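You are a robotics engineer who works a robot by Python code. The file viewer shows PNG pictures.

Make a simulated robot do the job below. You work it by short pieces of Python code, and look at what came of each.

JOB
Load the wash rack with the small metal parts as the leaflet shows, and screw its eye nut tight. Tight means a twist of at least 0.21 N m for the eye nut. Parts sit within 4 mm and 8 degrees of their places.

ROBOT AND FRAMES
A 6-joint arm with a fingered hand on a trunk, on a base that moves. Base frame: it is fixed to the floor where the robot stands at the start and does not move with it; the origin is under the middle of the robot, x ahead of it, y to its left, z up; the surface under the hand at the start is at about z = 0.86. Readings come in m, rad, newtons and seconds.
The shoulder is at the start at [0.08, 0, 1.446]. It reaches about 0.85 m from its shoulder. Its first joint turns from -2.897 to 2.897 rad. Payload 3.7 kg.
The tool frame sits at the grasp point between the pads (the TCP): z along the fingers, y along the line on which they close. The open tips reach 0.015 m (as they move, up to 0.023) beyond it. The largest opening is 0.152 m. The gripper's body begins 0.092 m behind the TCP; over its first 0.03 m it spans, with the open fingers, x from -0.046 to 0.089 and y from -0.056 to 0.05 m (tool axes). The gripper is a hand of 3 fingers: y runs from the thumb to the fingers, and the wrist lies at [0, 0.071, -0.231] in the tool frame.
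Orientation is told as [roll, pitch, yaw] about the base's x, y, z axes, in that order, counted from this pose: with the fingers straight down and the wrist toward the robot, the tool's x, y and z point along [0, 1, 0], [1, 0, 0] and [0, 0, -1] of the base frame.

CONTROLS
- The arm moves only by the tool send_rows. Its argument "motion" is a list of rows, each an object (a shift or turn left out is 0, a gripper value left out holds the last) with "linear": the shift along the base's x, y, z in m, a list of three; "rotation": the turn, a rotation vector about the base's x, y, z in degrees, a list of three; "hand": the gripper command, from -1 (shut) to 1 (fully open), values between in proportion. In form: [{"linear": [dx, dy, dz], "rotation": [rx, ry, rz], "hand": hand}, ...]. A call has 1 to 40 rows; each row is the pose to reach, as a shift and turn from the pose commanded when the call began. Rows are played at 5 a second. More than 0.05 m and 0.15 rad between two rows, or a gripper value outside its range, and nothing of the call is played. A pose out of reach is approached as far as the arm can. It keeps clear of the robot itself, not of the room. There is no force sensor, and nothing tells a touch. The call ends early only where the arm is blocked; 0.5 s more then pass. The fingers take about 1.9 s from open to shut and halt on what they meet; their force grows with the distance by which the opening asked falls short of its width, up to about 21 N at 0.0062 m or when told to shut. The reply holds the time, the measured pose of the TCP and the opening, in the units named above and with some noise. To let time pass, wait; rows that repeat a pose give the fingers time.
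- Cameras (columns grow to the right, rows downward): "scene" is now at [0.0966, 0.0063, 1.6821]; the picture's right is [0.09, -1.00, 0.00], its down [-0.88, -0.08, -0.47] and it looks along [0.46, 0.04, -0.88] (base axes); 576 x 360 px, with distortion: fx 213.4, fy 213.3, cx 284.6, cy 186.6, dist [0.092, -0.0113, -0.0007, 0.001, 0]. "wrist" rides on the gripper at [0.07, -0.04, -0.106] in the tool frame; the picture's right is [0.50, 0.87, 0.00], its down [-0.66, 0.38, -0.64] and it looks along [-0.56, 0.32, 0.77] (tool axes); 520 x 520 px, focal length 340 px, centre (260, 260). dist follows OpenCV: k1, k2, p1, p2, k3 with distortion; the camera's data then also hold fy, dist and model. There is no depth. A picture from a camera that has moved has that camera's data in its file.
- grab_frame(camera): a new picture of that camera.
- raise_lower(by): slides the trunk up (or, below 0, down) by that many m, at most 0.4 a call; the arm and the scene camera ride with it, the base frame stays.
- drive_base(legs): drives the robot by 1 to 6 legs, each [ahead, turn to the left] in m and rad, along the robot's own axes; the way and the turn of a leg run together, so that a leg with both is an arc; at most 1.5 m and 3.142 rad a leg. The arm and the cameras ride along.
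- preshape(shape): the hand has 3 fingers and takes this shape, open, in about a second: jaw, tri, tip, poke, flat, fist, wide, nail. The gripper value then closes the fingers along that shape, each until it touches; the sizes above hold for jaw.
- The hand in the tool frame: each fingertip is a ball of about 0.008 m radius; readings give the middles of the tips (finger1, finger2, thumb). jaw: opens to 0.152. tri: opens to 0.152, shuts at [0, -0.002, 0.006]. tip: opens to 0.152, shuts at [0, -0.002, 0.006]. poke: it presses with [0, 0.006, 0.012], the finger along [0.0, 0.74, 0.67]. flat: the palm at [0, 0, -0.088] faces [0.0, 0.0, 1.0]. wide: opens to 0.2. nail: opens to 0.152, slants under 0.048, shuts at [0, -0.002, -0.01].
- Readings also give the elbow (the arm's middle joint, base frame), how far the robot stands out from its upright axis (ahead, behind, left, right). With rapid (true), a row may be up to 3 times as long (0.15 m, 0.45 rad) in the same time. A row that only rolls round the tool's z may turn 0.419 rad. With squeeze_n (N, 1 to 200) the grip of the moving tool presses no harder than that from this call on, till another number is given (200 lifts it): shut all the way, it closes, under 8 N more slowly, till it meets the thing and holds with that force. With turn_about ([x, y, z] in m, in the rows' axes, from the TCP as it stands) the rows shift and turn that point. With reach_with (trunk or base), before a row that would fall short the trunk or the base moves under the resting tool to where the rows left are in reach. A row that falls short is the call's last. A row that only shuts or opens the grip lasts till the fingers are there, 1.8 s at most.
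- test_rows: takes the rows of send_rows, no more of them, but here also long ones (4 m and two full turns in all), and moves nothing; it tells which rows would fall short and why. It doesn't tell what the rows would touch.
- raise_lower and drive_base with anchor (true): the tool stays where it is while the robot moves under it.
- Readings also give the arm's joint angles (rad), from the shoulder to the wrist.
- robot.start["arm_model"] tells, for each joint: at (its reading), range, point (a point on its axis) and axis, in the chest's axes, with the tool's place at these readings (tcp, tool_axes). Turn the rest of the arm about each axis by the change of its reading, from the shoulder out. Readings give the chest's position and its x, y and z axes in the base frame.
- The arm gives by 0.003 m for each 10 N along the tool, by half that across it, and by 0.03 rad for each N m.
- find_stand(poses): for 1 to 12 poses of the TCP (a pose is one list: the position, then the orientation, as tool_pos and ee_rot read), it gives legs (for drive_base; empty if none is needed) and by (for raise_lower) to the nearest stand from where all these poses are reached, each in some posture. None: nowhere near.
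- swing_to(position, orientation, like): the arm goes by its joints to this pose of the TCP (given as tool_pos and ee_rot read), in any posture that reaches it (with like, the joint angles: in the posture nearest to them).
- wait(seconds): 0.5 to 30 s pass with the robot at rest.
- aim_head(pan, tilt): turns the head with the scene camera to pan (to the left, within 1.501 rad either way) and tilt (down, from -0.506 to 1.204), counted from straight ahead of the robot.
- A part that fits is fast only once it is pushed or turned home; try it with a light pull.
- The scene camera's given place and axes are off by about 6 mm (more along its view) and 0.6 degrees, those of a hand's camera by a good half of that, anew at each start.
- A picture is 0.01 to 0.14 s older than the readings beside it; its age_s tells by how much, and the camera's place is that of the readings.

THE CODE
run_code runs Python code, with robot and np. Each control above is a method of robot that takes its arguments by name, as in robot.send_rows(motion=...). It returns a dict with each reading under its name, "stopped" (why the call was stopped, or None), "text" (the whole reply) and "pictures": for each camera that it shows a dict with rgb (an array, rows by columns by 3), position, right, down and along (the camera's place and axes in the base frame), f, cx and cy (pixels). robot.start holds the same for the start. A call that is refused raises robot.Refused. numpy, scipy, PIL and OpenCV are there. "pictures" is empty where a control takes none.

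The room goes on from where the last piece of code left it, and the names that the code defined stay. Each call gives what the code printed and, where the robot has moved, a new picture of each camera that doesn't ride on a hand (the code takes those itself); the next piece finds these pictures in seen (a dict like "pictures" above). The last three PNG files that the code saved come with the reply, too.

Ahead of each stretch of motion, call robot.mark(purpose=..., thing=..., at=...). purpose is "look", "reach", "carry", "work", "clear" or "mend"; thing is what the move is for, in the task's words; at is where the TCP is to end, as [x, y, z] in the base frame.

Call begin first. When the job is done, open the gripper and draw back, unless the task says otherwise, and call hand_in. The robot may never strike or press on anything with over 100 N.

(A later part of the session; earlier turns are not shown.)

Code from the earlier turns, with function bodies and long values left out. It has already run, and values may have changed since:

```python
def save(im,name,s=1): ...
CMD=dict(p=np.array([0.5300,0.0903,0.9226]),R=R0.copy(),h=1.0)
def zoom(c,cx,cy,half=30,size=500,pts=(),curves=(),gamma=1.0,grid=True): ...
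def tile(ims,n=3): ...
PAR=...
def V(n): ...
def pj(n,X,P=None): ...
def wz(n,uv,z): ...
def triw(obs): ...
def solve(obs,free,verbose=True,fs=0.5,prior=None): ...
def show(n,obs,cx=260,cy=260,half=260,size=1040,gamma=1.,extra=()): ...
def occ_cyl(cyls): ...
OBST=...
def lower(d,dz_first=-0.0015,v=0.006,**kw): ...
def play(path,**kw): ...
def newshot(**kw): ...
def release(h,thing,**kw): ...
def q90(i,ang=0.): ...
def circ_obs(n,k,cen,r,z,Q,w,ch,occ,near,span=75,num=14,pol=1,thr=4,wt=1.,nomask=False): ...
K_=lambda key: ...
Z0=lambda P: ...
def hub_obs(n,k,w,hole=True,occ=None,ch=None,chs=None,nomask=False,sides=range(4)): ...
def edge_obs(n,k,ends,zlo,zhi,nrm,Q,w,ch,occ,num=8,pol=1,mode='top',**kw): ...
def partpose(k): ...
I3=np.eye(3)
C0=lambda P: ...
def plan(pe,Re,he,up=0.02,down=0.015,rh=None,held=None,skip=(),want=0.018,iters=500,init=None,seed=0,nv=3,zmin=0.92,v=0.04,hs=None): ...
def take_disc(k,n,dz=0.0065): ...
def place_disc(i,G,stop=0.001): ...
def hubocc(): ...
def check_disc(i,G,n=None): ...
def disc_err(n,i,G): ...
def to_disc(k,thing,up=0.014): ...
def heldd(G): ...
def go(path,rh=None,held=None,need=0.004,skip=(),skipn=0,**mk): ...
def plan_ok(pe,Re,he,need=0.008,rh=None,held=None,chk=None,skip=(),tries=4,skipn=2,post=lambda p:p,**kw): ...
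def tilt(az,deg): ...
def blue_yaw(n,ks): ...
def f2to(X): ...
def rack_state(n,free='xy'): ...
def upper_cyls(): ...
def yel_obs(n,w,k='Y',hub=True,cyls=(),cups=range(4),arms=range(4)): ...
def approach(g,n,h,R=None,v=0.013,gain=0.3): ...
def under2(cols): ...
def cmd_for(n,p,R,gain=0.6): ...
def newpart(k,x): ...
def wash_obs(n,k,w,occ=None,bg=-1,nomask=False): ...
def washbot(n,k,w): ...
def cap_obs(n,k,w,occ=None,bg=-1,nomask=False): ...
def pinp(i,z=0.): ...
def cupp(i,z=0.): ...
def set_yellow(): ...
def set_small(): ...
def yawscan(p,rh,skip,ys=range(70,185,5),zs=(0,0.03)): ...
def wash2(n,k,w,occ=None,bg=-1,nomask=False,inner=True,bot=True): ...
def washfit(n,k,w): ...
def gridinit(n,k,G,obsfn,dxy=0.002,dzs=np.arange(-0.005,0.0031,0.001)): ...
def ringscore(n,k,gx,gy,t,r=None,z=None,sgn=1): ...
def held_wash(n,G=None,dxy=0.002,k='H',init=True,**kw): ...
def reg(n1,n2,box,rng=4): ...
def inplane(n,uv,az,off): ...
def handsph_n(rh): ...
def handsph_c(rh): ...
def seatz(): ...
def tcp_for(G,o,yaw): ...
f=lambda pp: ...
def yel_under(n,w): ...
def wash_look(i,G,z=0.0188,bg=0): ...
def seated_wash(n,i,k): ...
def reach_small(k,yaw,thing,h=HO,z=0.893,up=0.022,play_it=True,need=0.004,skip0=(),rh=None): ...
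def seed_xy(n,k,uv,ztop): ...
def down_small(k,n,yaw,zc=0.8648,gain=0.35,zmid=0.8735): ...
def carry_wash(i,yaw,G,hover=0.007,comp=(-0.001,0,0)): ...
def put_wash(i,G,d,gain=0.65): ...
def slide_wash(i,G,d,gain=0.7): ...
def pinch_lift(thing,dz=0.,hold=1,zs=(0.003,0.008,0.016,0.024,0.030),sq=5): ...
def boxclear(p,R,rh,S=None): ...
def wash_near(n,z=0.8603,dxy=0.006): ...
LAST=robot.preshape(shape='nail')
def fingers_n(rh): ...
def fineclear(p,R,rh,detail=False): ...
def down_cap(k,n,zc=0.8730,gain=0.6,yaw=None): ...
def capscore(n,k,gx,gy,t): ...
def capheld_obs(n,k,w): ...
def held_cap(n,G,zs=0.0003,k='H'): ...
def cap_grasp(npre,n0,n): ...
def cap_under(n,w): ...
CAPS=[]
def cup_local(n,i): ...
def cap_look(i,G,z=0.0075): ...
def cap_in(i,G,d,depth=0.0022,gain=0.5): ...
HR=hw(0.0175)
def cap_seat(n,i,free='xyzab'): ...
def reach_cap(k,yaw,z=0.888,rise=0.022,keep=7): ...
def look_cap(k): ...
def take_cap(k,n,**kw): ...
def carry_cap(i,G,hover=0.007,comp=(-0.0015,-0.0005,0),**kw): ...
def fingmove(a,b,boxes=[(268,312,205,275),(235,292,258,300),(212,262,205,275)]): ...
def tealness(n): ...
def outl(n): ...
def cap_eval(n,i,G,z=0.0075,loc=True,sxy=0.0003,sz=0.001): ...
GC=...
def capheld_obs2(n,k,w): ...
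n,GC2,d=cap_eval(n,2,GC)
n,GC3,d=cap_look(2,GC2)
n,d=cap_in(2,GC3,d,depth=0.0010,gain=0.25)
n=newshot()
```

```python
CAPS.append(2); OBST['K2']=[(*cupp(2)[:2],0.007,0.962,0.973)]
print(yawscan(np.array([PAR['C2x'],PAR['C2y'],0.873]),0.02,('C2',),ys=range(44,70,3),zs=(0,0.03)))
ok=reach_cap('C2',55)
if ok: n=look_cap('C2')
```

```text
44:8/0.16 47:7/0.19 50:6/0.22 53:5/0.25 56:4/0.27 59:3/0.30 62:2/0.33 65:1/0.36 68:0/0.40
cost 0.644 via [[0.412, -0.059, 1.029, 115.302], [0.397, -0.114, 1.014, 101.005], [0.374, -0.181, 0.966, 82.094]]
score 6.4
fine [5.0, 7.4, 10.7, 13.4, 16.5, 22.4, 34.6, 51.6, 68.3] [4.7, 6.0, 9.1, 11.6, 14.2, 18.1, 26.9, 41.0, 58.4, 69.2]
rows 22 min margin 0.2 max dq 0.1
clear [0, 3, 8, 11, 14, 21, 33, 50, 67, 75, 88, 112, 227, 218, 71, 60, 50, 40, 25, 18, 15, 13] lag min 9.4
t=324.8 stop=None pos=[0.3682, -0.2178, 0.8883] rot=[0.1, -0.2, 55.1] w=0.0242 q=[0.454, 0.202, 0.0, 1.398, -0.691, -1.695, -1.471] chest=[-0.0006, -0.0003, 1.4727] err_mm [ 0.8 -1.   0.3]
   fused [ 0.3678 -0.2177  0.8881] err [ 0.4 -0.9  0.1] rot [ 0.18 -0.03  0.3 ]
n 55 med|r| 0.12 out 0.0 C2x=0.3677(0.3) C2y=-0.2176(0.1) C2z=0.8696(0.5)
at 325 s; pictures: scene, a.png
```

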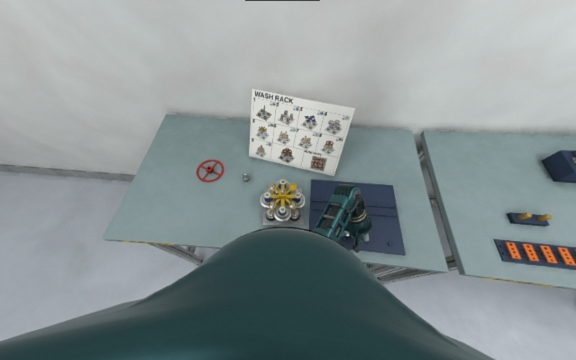

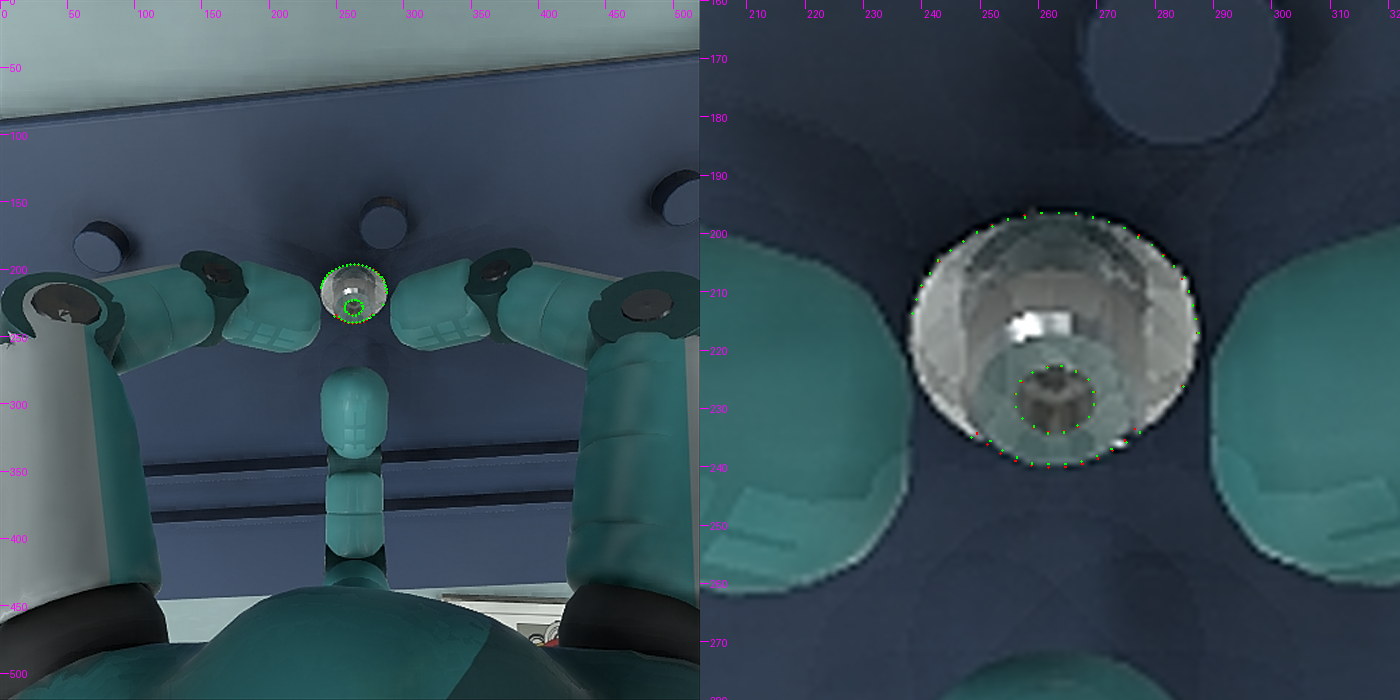

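```python
n,GC=take_cap('C2',n,zc=0.8732,gain=0.4)
```

```text
rows 5 min margin 0.32 max dq 0.02
clear [10, 7, 5, 4, 3] lag min 3.3
t=326.1 stop=None pos=[0.3675, -0.2173, 0.8722] rot=[0.1, -0.2, 55.1] w=0.0242 q=[0.454, 0.206, 0.0, 1.332, -0.688, -1.648, -1.431] chest=[-0.0006, -0.0003, 1.4727] err_mm [ 0.4 -0.  -1. ]
   fused [ 0.367  -0.2174  0.8724] err [-0.2 -0.1 -0.8] rot [ 0.2  -0.02  0.29]
n 48 med|r| 0.12 out 0.0 Hx=0.3679(0.3) Hy=-0.2182(0.1) Hz=0.8696(0.5)
[[0.018, 0.0106, -0.0101], [-0.0178, 0.0104, -0.0099], [-0.0001, -0.0202, -0.0091]] tips rel cap [-0.8  1.  12.5] tcp rel cap [-0.9  0.8  2.8]
t=327.8 stop=None pos=[0.3687, -0.2173, 0.8728] rot=[-0.1, -0.1, 55.1] w=0.0094 q=[0.454, 0.206, 0.0, 1.335, -0.688, -1.649, -1.433] chest=[-0.0007, -0.0001, 1.4727] err_mm [ 1.6 -0.  -0.4]
   fused [ 0.3676 -0.2175  0.8733] err [ 0.4 -0.3  0.1] rot [ 0.09 -0.1   0.27]
[[0.0105, 0.0058, -0.0105], [-0.0105, 0.0062, -0.0099], [0.0001, -0.0132, -0.0103]]
t=329.1 stop=None pos=[0.3689, -0.2184, 0.8929] rot=[0.1, -0.2, 55.1] w=0.0092 q=[0.454, 0.204, 0.0, 1.414, -0.693, -1.707, -1.484] chest=[-0.0005, -0.0004, 1.4727] err_mm [ 1.8 -1.1 -0.3]
   fused [ 0.3681 -0.2182  0.893 ] err [ 0.9 -0.9 -0.2] rot [ 0.18 -0.01  0.36]
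[[0.0105, 0.0058, -0.0105], [-0.0105, 0.0062, -0.0099], [0.0001, -0.0132, -0.0103]]
before [-1.22 -0.18  2.8 ]
n 17 med|r| 0.17 out 0.06 Hx=0.3671(0.3) Hy=-0.2184(0.2) Hz=0.8700(0.4)
cap in hand mm [-0.07 -0.99  3.29] tips mean [  0.   -0.4 -10.2]
n 18 med|r| 0.09 out 0.0 Hx=0.3673(0.3) Hy=-0.2190(0.1) Hz=0.8895(0.4)
cap in hand mm [ 0.17 -1.15  3.5 ] tips mean [  0.   -0.4 -10.2]
at 329 s; pictures: scene, b.png
```

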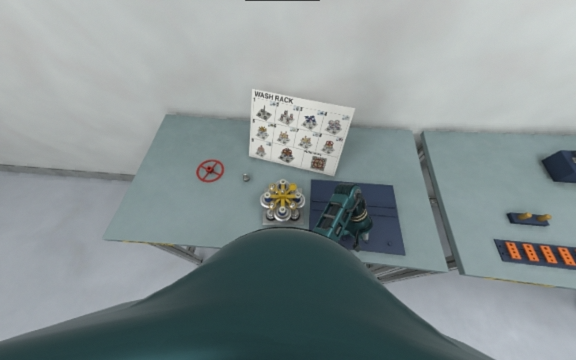

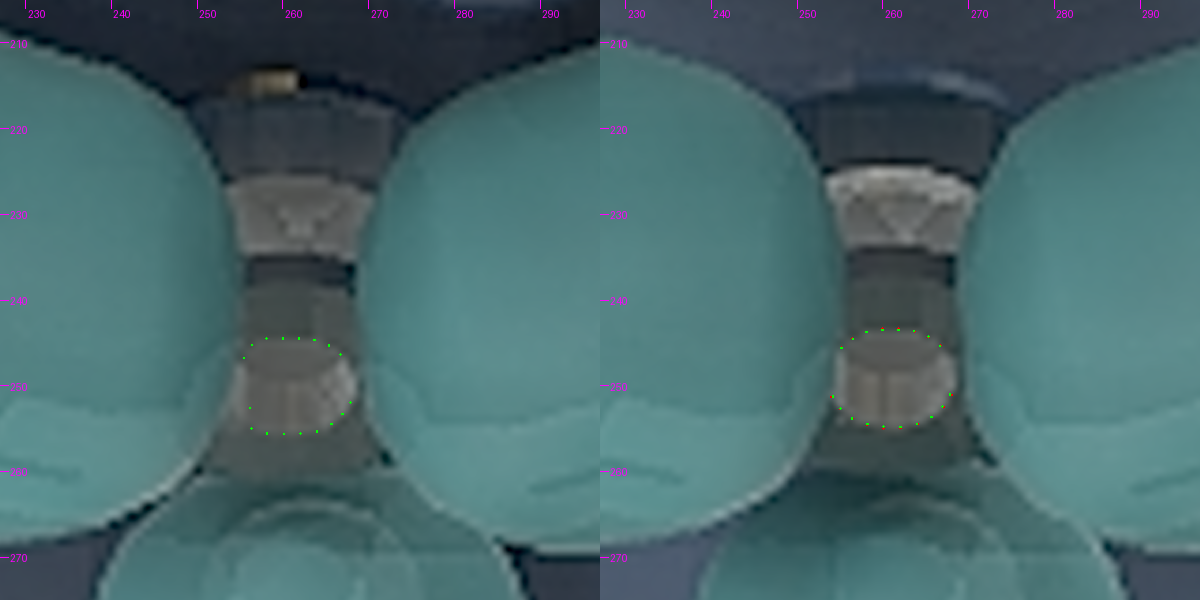

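```python
GC=(np.array([0.0,-0.00105,0.0037]),GC[1])
ok=carry_cap(3,GC,hover=0.008,comp=(-0.0014,0.0002,0))
print(LAST['gripper_width'])
if ok: n,GC2,d=cap_look(3,GC)
```

```text
cost 0.518 via [[0.388, -0.183, 0.948, 64.392], [0.422, -0.126, 0.978, 78.179], [0.488, -0.039, 1.026, 100.172]]
score 1.2
fine min 5.9
rows 19 min margin 0.11 max dq 0.08
clear [22, 37, 52, 73, 110, 88, 66, 58, 54, 49, 36, 19, 12, 9, 8, 7, 5, 3, 2] lag min 1.8
t=333.4 stop=None pos=[0.5081, 0.0116, 0.9762] rot=[-0.2, -0.2, 107.5] w=0.0082 q=[-0.188, 0.358, 0.0, 1.504, -0.698, -1.717, -1.841] chest=[-0.0005, -0.0002, 1.4727] err_mm [ 2.1  0.1 -1.2]
   fused [0.5076 0.0112 0.9767] err [ 1.6 -0.3 -0.7] rot [ 0.26 -0.22  0.09]
0.0082
W150 n 81 med 0.21 corr [ 0.2  0.1  0.1  0.2 -0.2  0.9] true-cmd [ 1.8 -0.2 -0.7]
n 31 med|r| 0.45 out 0.03 Hx=0.5077(0.2) Hy=0.0105(0.2) Hz=0.9720(0.4)
cup local shift [-0.02 -0.24  0.  ] [19, 14]
in hand [ 0.31 -0.78  4.72] cap - cup mm [0.02 0.42 6.32] w 0.0082 fine {'hub': 6.0, 'post': 7.6, 'stud': 8.6, 'pin': 11.0, 'wash': 11.5, 'cup': 12.7}
at 333 s; pictures: scene, b.png
```

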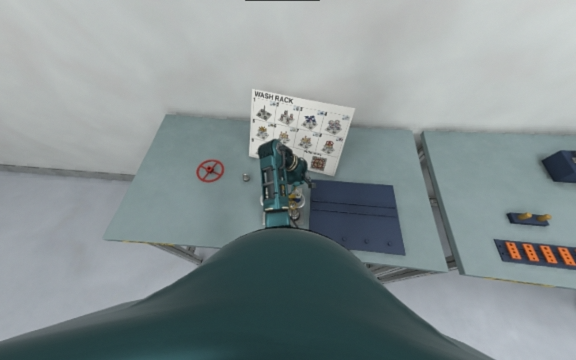

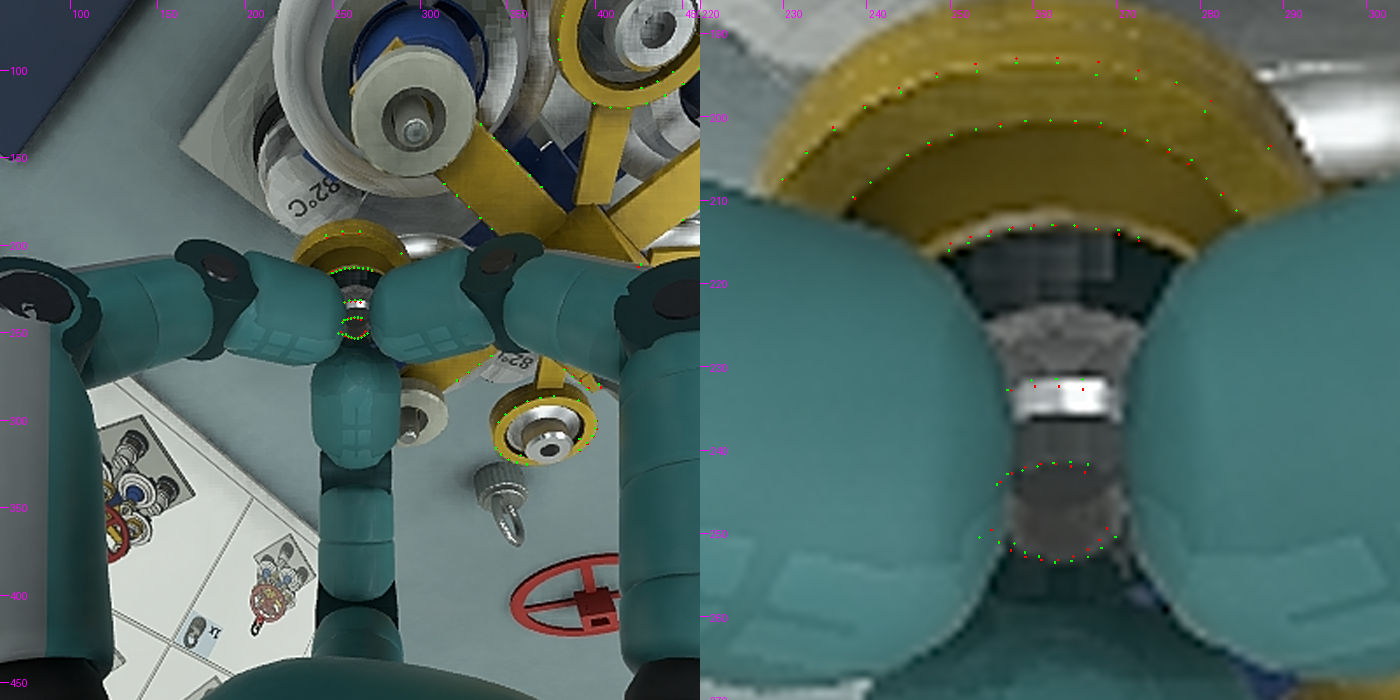

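```python
lower([0,-0.0002,-(d[2]-0.0022)],dz_first=-0.0014,v=0.0014)
n=newshot(); n,GC3,d=cap_eval(n,3,GC2,sxy=0.0005,sz=0.0006)
```

```text
t=334.5 stop=None pos=[0.5063, 0.0115, 0.9719] rot=[-0.2, -0.2, 107.5] w=0.0082 q=[-0.188, 0.354, 0.0, 1.494, -0.696, -1.709, -1.833] chest=[-0.0005, -0.0002, 1.4727] err_mm [ 0.3  0.2 -1.4]
   fused [0.5062 0.0112 0.9722] err [ 0.2 -0.  -1. ] rot [ 0.27 -0.12  0.08]
W151 n 76 med 0.22 corr [ 0.7  0.   0.   0.3 -0.5  1. ] true-cmd [ 0.9 -0.  -1. ]
n 31 med|r| 0.22 out 0.0 Hx=0.5064(0.2) Hy=0.0108(0.3) Hz=0.9675(0.4)
cup local shift [-0.07 -0.2   0.  ] [14, 13]
in hand [ 0.59 -0.35  4.75] cap - cup mm [-1.21  0.67  1.83] w 0.0082 fine {'hub': 4.5, 'post': 6.6, 'stud': 8.8, 'pin': 7.4, 'wash': 7.5, 'cup': 8.2}
at 334 s; pictures: scene, b.png
```

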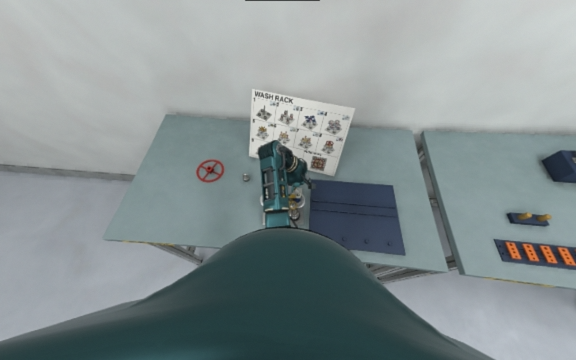

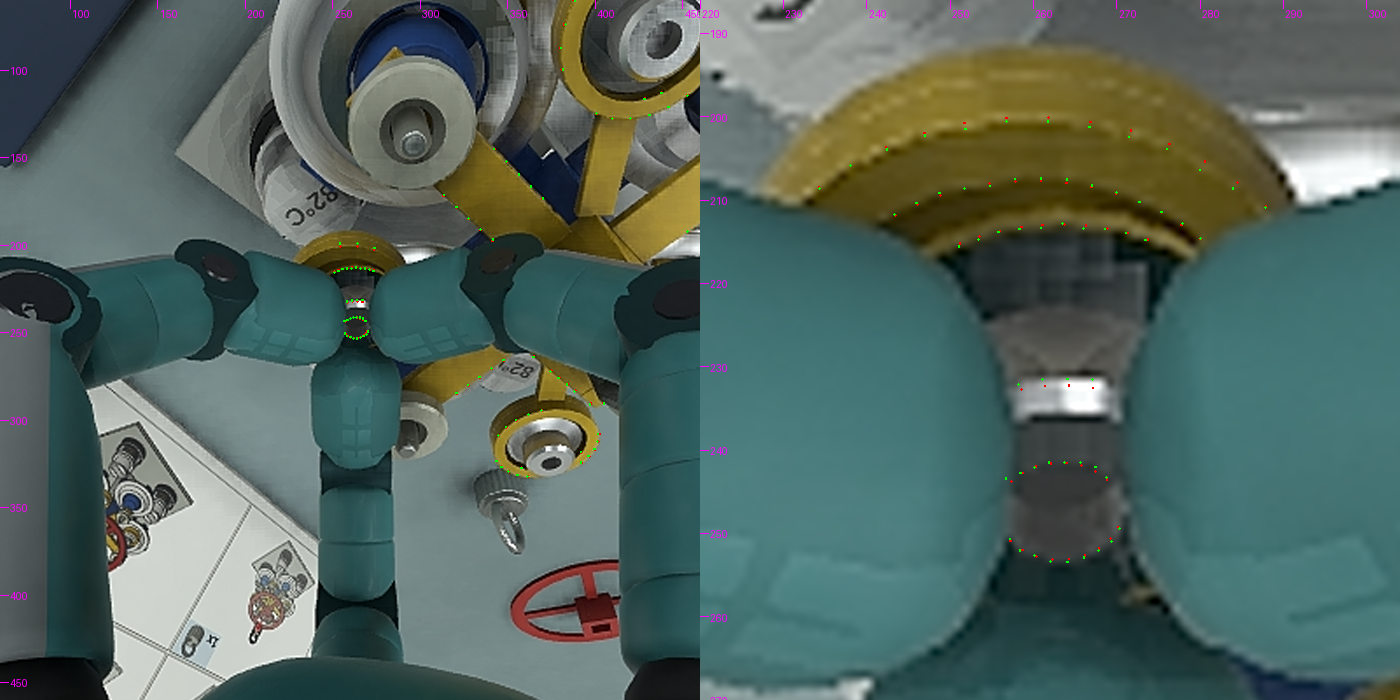

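```python
lower([0.0006,-0.0003,-0.0006],dz_first=-0.0003,v=0.0005)
n=newshot(); n,GC3,d=cap_eval(n,3,GC3,sxy=0.0004,sz=0.0006)
```

```text
t=335.4 stop=None pos=[0.5081, 0.0108, 0.9723] rot=[-0.2, -0.2, 107.5] w=0.0082 q=[-0.188, 0.356, 0.0, 1.489, -0.696, -1.705, -1.831] chest=[-0.0006, -0.0002, 1.4727] err_mm [ 1.5 -0.2 -0.4]
   fused [0.5075 0.0109 0.9721] err [ 0.9 -0.1 -0.6] rot [ 0.27 -0.18  0.1 ]
W152 n 79 med 0.22 corr [ 0.5  0.4  0.3  0.2 -0.3  0.8] true-cmd [ 1.4  0.3 -0.3]
n 31 med|r| 0.18 out 0.03 Hx=0.5075(0.2) Hy=0.0109(0.2) Hz=0.9676(0.4)
cup local shift [-0.06 -0.23  0.  ] [15, 12]
in hand [ 0.6  -0.27  4.76] cap - cup mm [-0.12  0.82  1.9 ] w 0.0082 fine {'hub': 4.6, 'post': 6.5, 'stud': 8.5, 'pin': 7.8, 'wash': 7.6, 'cup': 8.3}
at 335 s; pictures: scene, b.png
```

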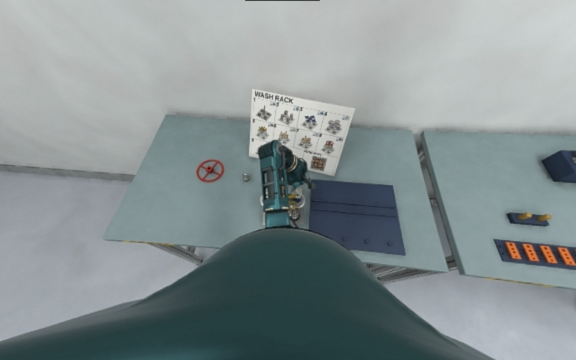

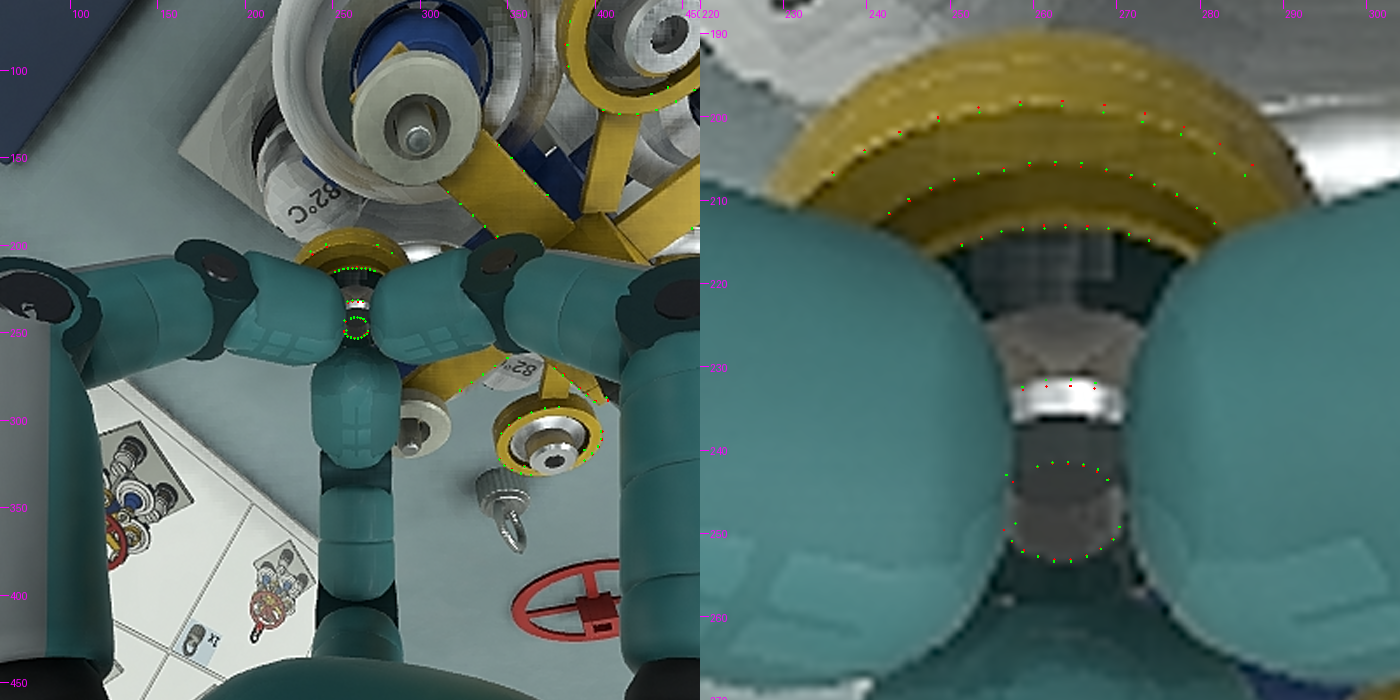

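```python
n,d=cap_in(3,GC3,d,depth=0.0012,gain=0.55)
```

```text
t=336.7 stop=None pos=[0.508, 0.0108, 0.9681] rot=[-0.2, -0.2, 107.5] w=0.0081 q=[-0.187, 0.356, 0.0, 1.48, -0.695, -1.698, -1.827] chest=[-0.0005, -0.0002, 1.4727] err_mm [ 1.3  0.3 -1.5]
   fused [0.5071 0.0103 0.9695] err [ 0.4 -0.3 -0.1] rot [ 0.25 -0.14  0.16]
W153 n 78 med 0.2 corr [ 1.1  0.1  0.3  0.4 -0.4  0.8] true-cmd [ 1.5 -0.2  0.2]
cup local shift [-0.21  0.01  0.  ] [5, 11]
predicted cap - cup [ 0.21 -0.38 -0.67] fine {'hub': np.float64(4.0), 'post': np.float64(6.9), 'stud': np.float64(9.5), 'pin': np.float64(6.2), 'wash': np.float64(4.9), 'cup': np.float64(5.8)}
at 337 s; pictures: scene, b.png
```

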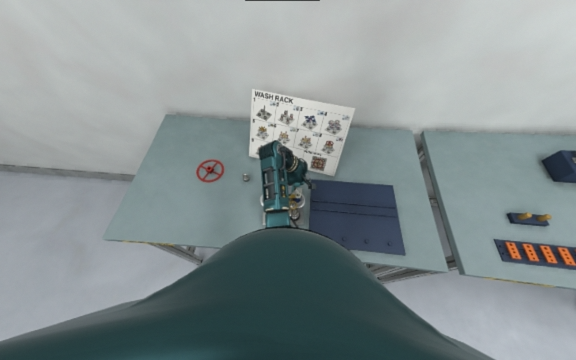

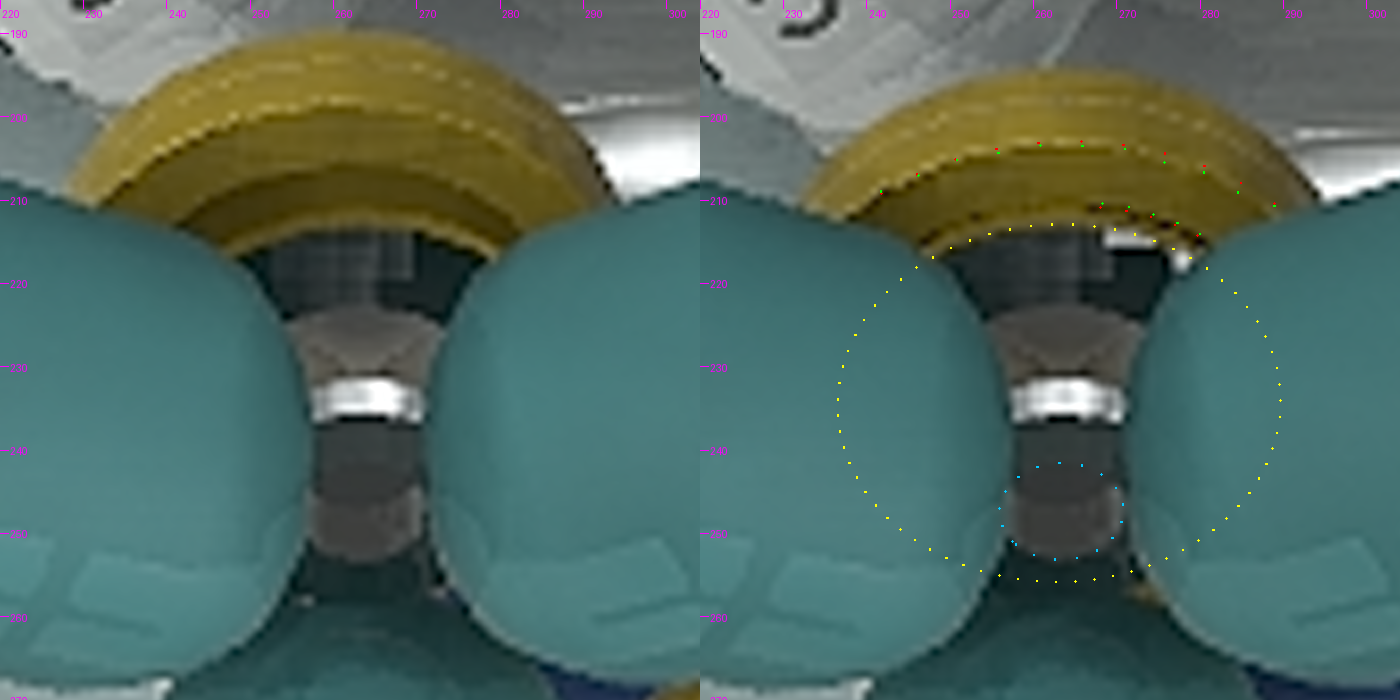

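```python
release(HR,'cap'); n=newshot(fn='a.png'); print(LAST['fingertips']); cap_seat(n,3)
```

```text
t=337.7 stop=None pos=[0.508, 0.0109, 0.9683] rot=[-0.2, -0.2, 107.5] w=0.0163 q=[-0.187, 0.356, 0.0, 1.482, -0.695, -1.698, -1.827] chest=[-0.0005, -0.0002, 1.4727] err_mm [ 1.3  0.4 -1.3]
   fused [0.5072 0.0103 0.9697] err [ 0.5 -0.2  0.1] rot [ 0.26 -0.18  0.16]
[[0.0136, 0.0079, -0.0095], [-0.0141, 0.0081, -0.0095], [0.0001, -0.0174, -0.0096]]
W154 n 89 med 0.19 corr [ 1.   0.1  0.3  0.2 -0.6  0.9] true-cmd [ 1.5 -0.1  0.4]
n 37 med|r| 0.29 out 0.03 K3x=0.5075(0.4) K3y=0.0099(0.5) K3z=0.9619(0.8) K3a=0.0013(35.8) K3b=0.0264(35.0)
cap rel floor mm [-0.2 -0.4  0.7] tilt [0.1 1.5]
at 338 s; pictures: scene, a.png, b.png
```

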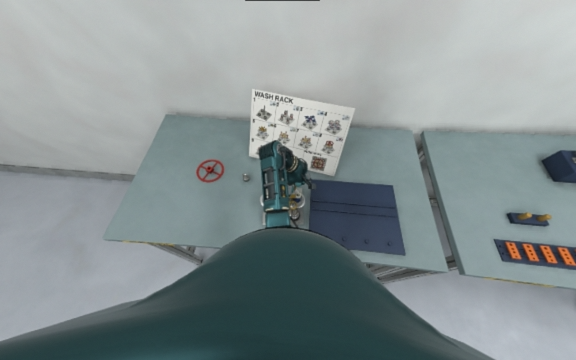

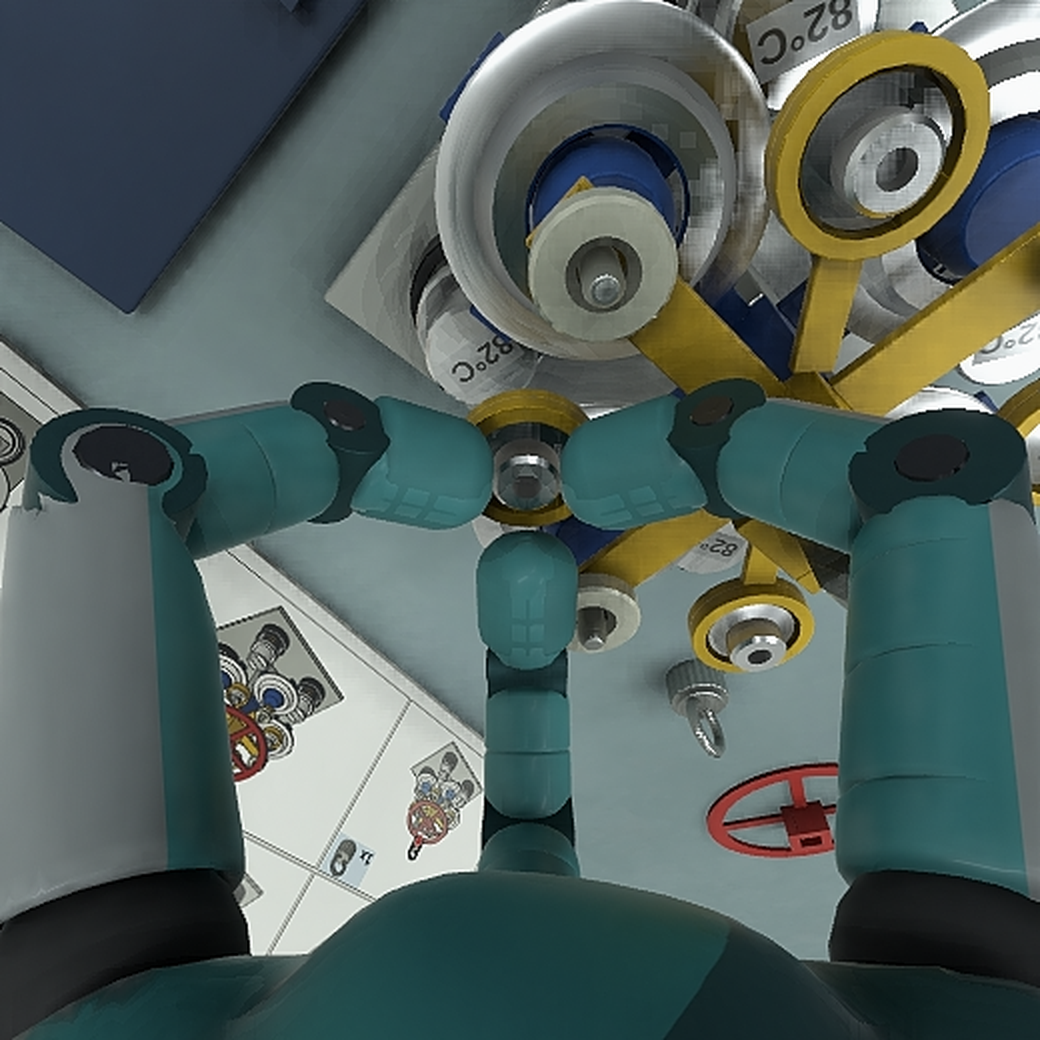

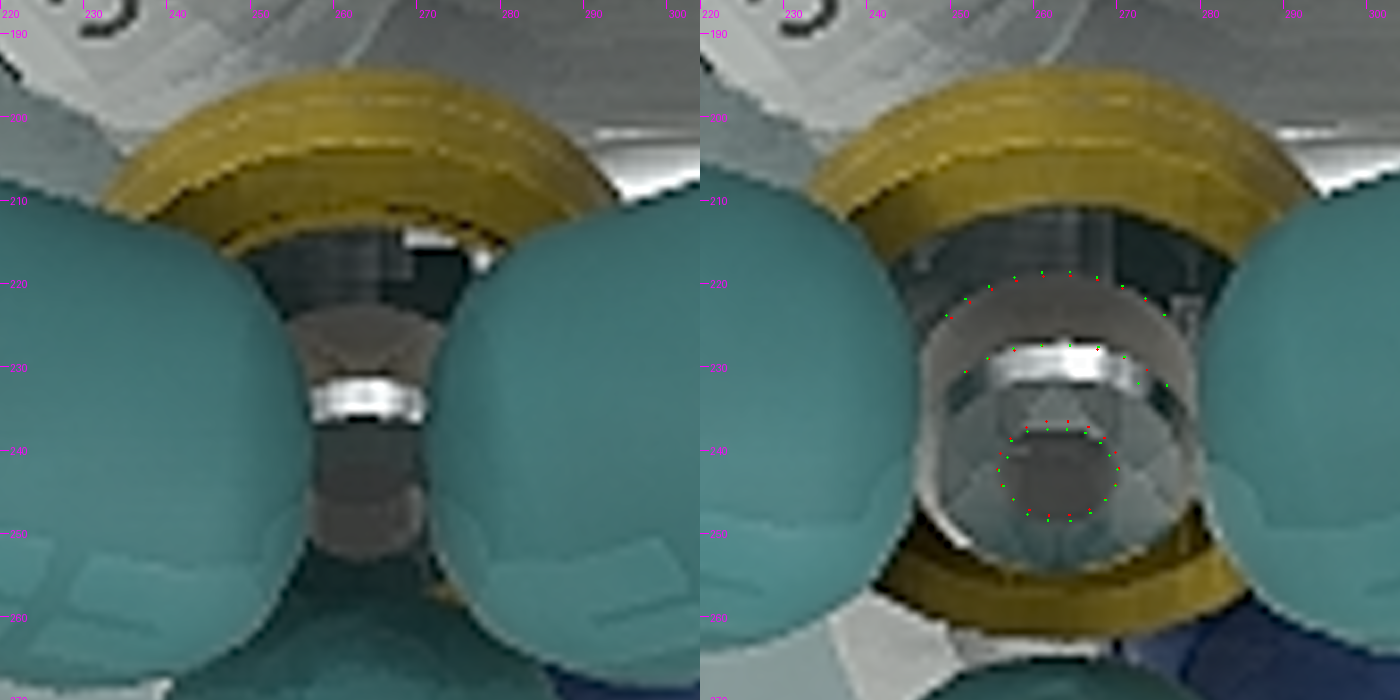

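```python
CAPS.append(3); OBST['K3']=[(*cupp(3)[:2],0.007,0.962,0.973)]
W_=np.array([0.61,0.40,0.865]); N_=np.array([0.59,0.222,0.88])
vw=['W82','W85','W90','W106','W118','W132','W135','W142','W150']
ims=[]
for k in vw:
    uv=pj(k,[W_])[0]; ims.append(zoom(V(k),uv[0],uv[1],55,550))
save(tile(ims,3),'a.png')
ims=[]
for k in ['W85','W92','W98','W100','W106','W116','W132','W150','W2']:
    try:
        uv=pj(k,[N_])[0]; ims.append(zoom(V(k),uv[0],uv[1],35,550))
    except Exception as e: print(k,e)
save(tile(ims,3),'b.png')
```

```text
at 338 s; pictures: a.png, b.png
```

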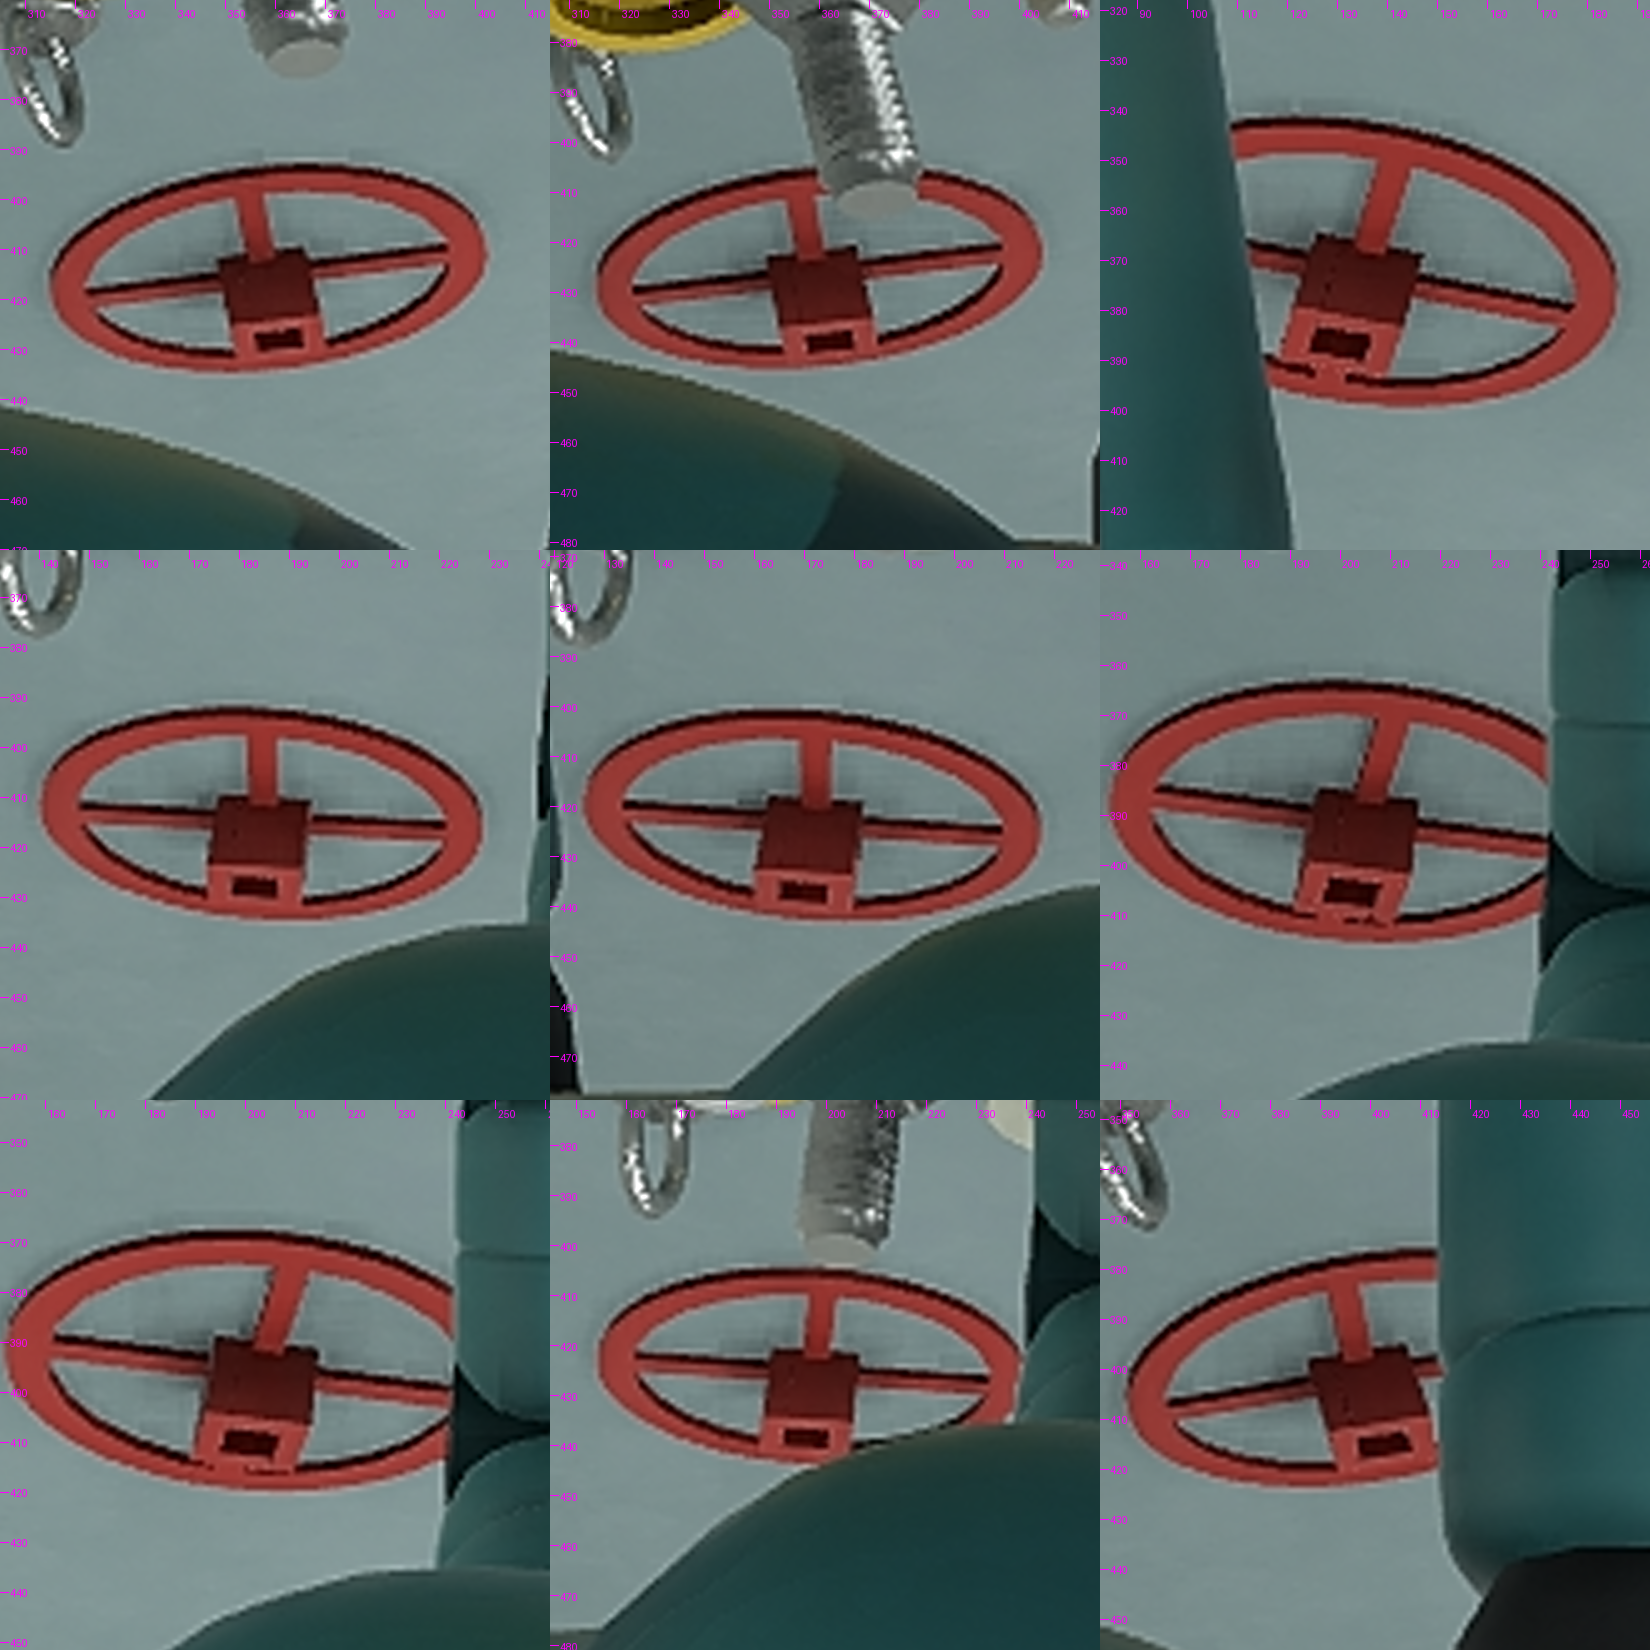

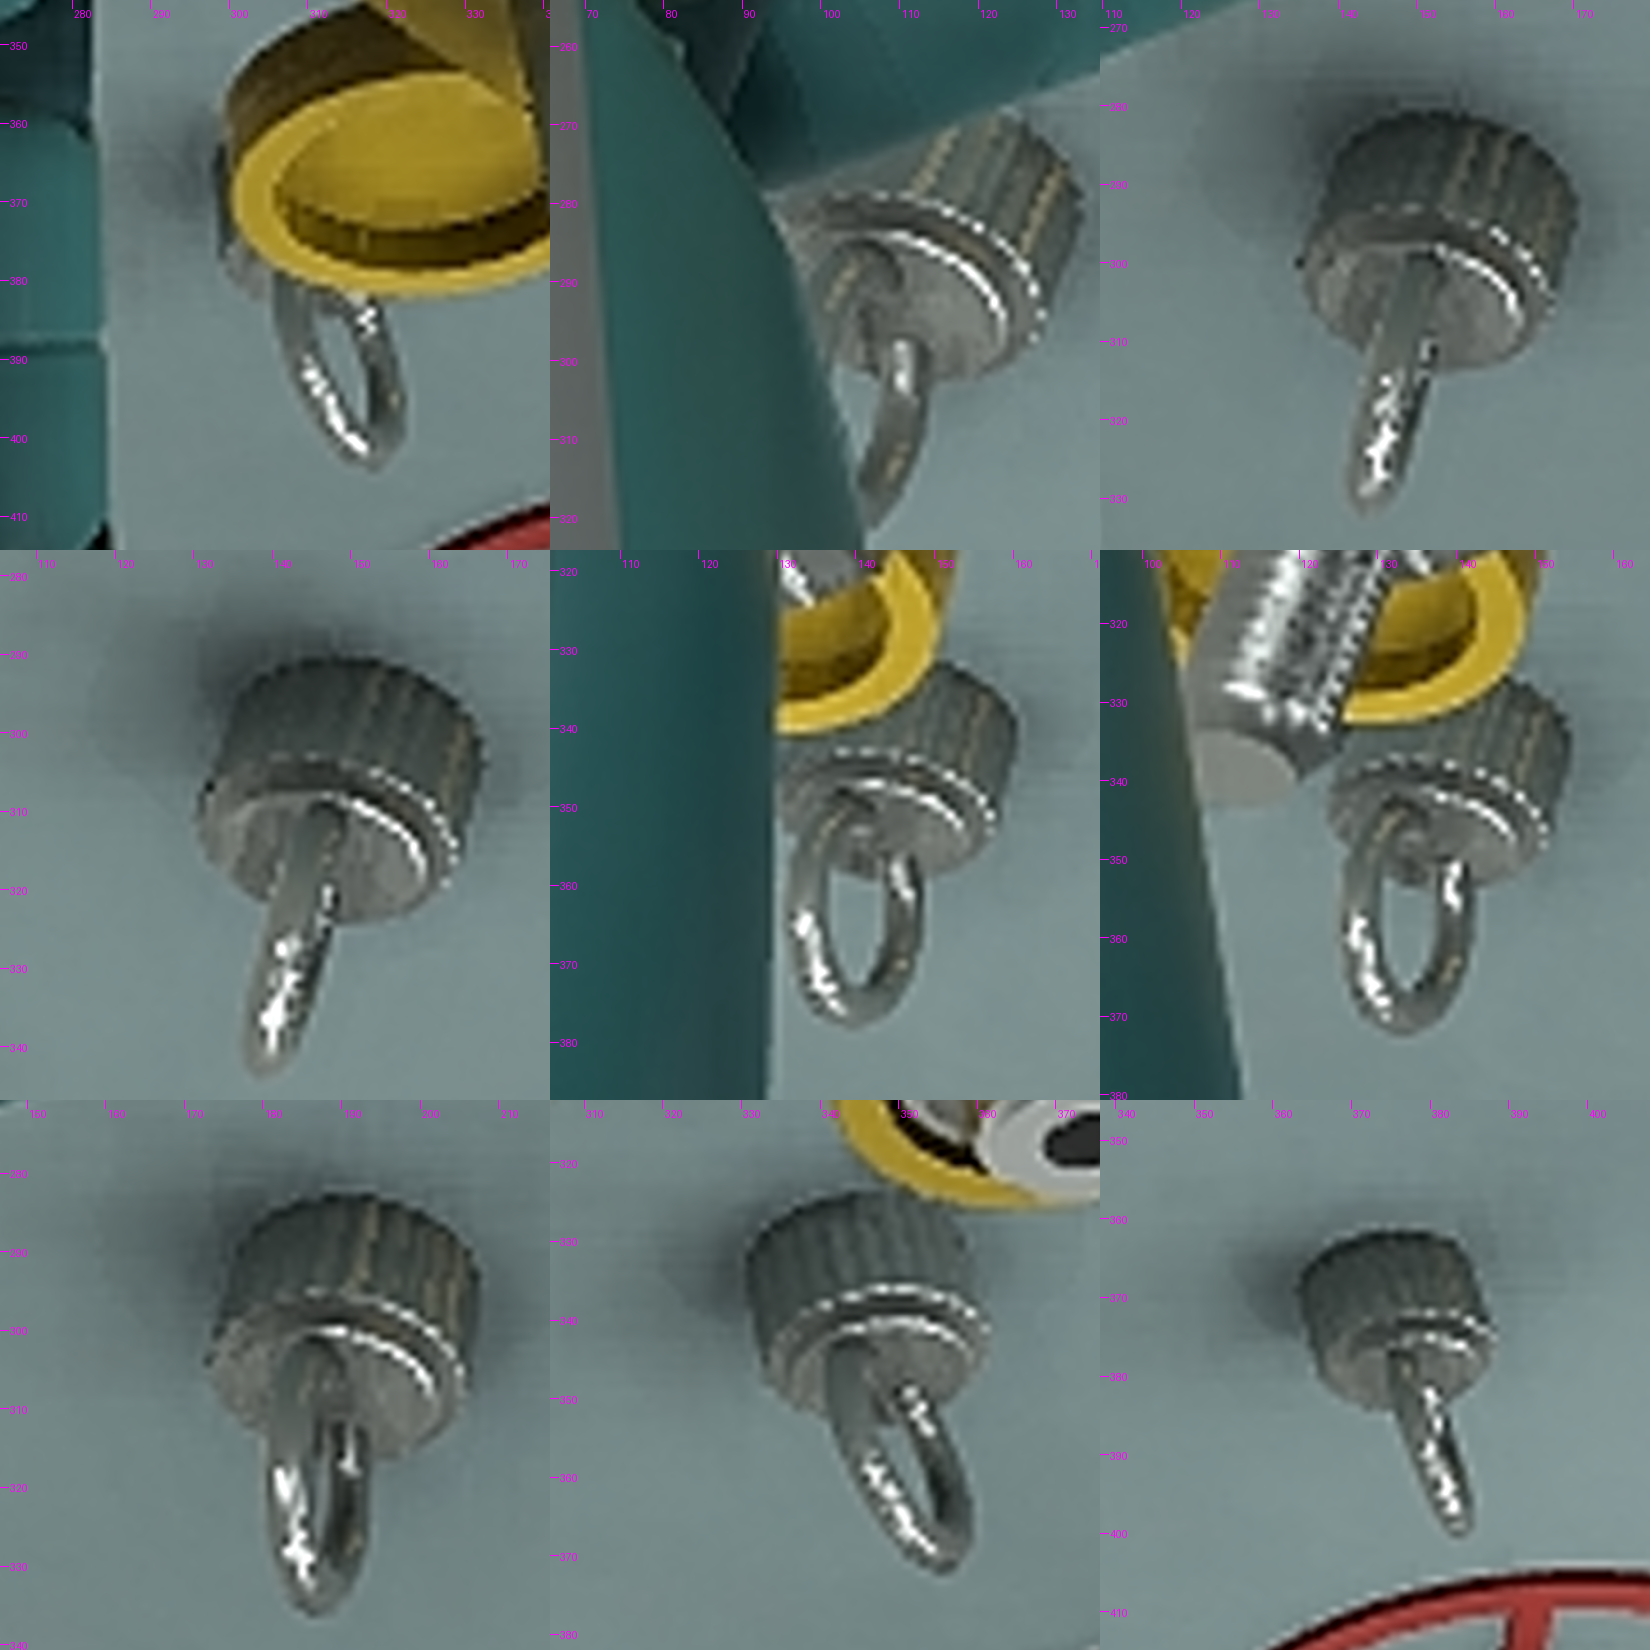

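```python
NOTRED=(-1.0,0.6,0.4)
c0=triw([('W82',(359.3,428.2)),('W106',(183,428)),('W132',(200.3,405.3)),('W90',(130.5,386.5)),('W150',(403,415)),('W142',(196,438.3))]); print(c0)
c0=np.array(c0[0] if isinstance(c0,tuple) else c0)
newpart('R',[c0[0],c0[1],0.860]); PAR.update(Rt=0.,RR=0.060,Rri=0.050,Rth=0.003,Rhw=0.013,Rho=0.0066,Rhh=float(c0[2]-0.86),Rsw=0.004)
a=wz('W106',(148,414),0.863); b=wz('W106',(222,417),0.863); PAR['Rt']=float(np.arctan2(*(b-a)[1::-1]))%(np.pi/2); print(np.degrees(PAR['Rt']),np.linalg.norm(a-b)/2,np.linalg.norm(wz('W106',(140.5,412),0.863)-wz('W106',(228.5,416),0.863))/2)
def red_obs(n,w,k='R',hub=True,cyls=(),spokes=True,inner=True):
    c=partpose(k)[0]; oc=occ_cyl([(c[0],c[1],0.019,c[2],c[2]+PAR['Rhh']+0.001)]+list(cyls))
    O=[circ_obs(n,k,C0,K_('RR'),K_('Rth'),I3,w,NOTRED,oc,0,88,36,1),circ_obs(n,k,C0,K_('RR'),K_('Rth'),I3,min(w,3),(1,0,0),oc,1,70,30,-1)]
    if inner: O+=[circ_obs(n,k,C0,K_('Rri'),K_('Rth'),I3,min(w,3),NOTRED,oc,1,85,36,-1),circ_obs(n,k,C0,K_('Rri'),K_('Rth'),I3,min(w,3),(1,0,0),oc,0,60,20,1)]
    if spokes:
        for i in range(4):
            for s in(1,-1): O.append(edge_obs(n,k,lambda P,s=s:((0.021,s*P['Rsw']),(0.046,s*P['Rsw'])),Z0,K_('Rth'),(0,s),q90(i),min(w,3),NOTRED,oc,6))
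    if hub: O+=hub_obs(n,k,w,ch=(1,0,0),occ=occ_cyl(list(cyls)) if len(cyls) else None)
    return O
vw=['W82','W90','W106','W118','W132','W135','W142','W150','W116','W99']
PAR['RR']=float(np.linalg.norm(wz('W106',(140.5,412),0.863)-wz('W106',(228.5,416),0.863))/2); PAR['Rri']=PAR['RR']-0.010
for w in (5,3,2):
    O=sum([red_obs(v,w) for v in vw],[]); solve(O,['Rx','Ry','Rt','RR','Rri','Rth','Rhh','Rhw','Rho','Rsw'],fs=max(.5,w/4))
ims=[]
for k in vw[:6]:
    uv=pj(k,[partpose('R')[0]])[0]; ims.append(show(k,O,uv[0],uv[1],55,550))
save(tile(ims,3),'a.png')
```

```text
(array([0.6175, 0.4081, 0.8784]), [1.0, 0.3, 1.4, 0.6, 1.3, 0.6])
68.96652724206977 0.05284227795759499 0.062429137365011794
n 1776 med|r| 0.24 out 0.05 Rx=0.6150(0.1) Ry=0.4037(0.4) Rt=1.1807(2.3) RR=0.0627(0.1) Rri=0.0524(0.1) Rth=0.0036(0.2) Rhh=0.0207(0.2) Rhw=0.0129(0.1) Rho=0.0064(0.1) Rsw=0.0042(0.1)
n 1751 med|r| 0.24 out 0.05 Rx=0.6150(0.2) Ry=0.4036(0.4) Rt=1.1791(2.5) RR=0.0627(0.1) Rri=0.0524(0.1) Rth=0.0037(0.2) Rhh=0.0208(0.2) Rhw=0.0131(0.1) Rho=0.0064(0.1) Rsw=0.0041(0.1)
n 1723 med|r| 0.22 out 0.02 Rx=0.6150(0.2) Ry=0.4036(0.4) Rt=1.1796(2.7) RR=0.0627(0.1) Rri=0.0524(0.1) Rth=0.0037(0.2) Rhh=0.0208(0.2) Rhw=0.0132(0.1) Rho=0.0064(0.1) Rsw=0.0041(0.1)
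at 338 s; pictures: a.png
```

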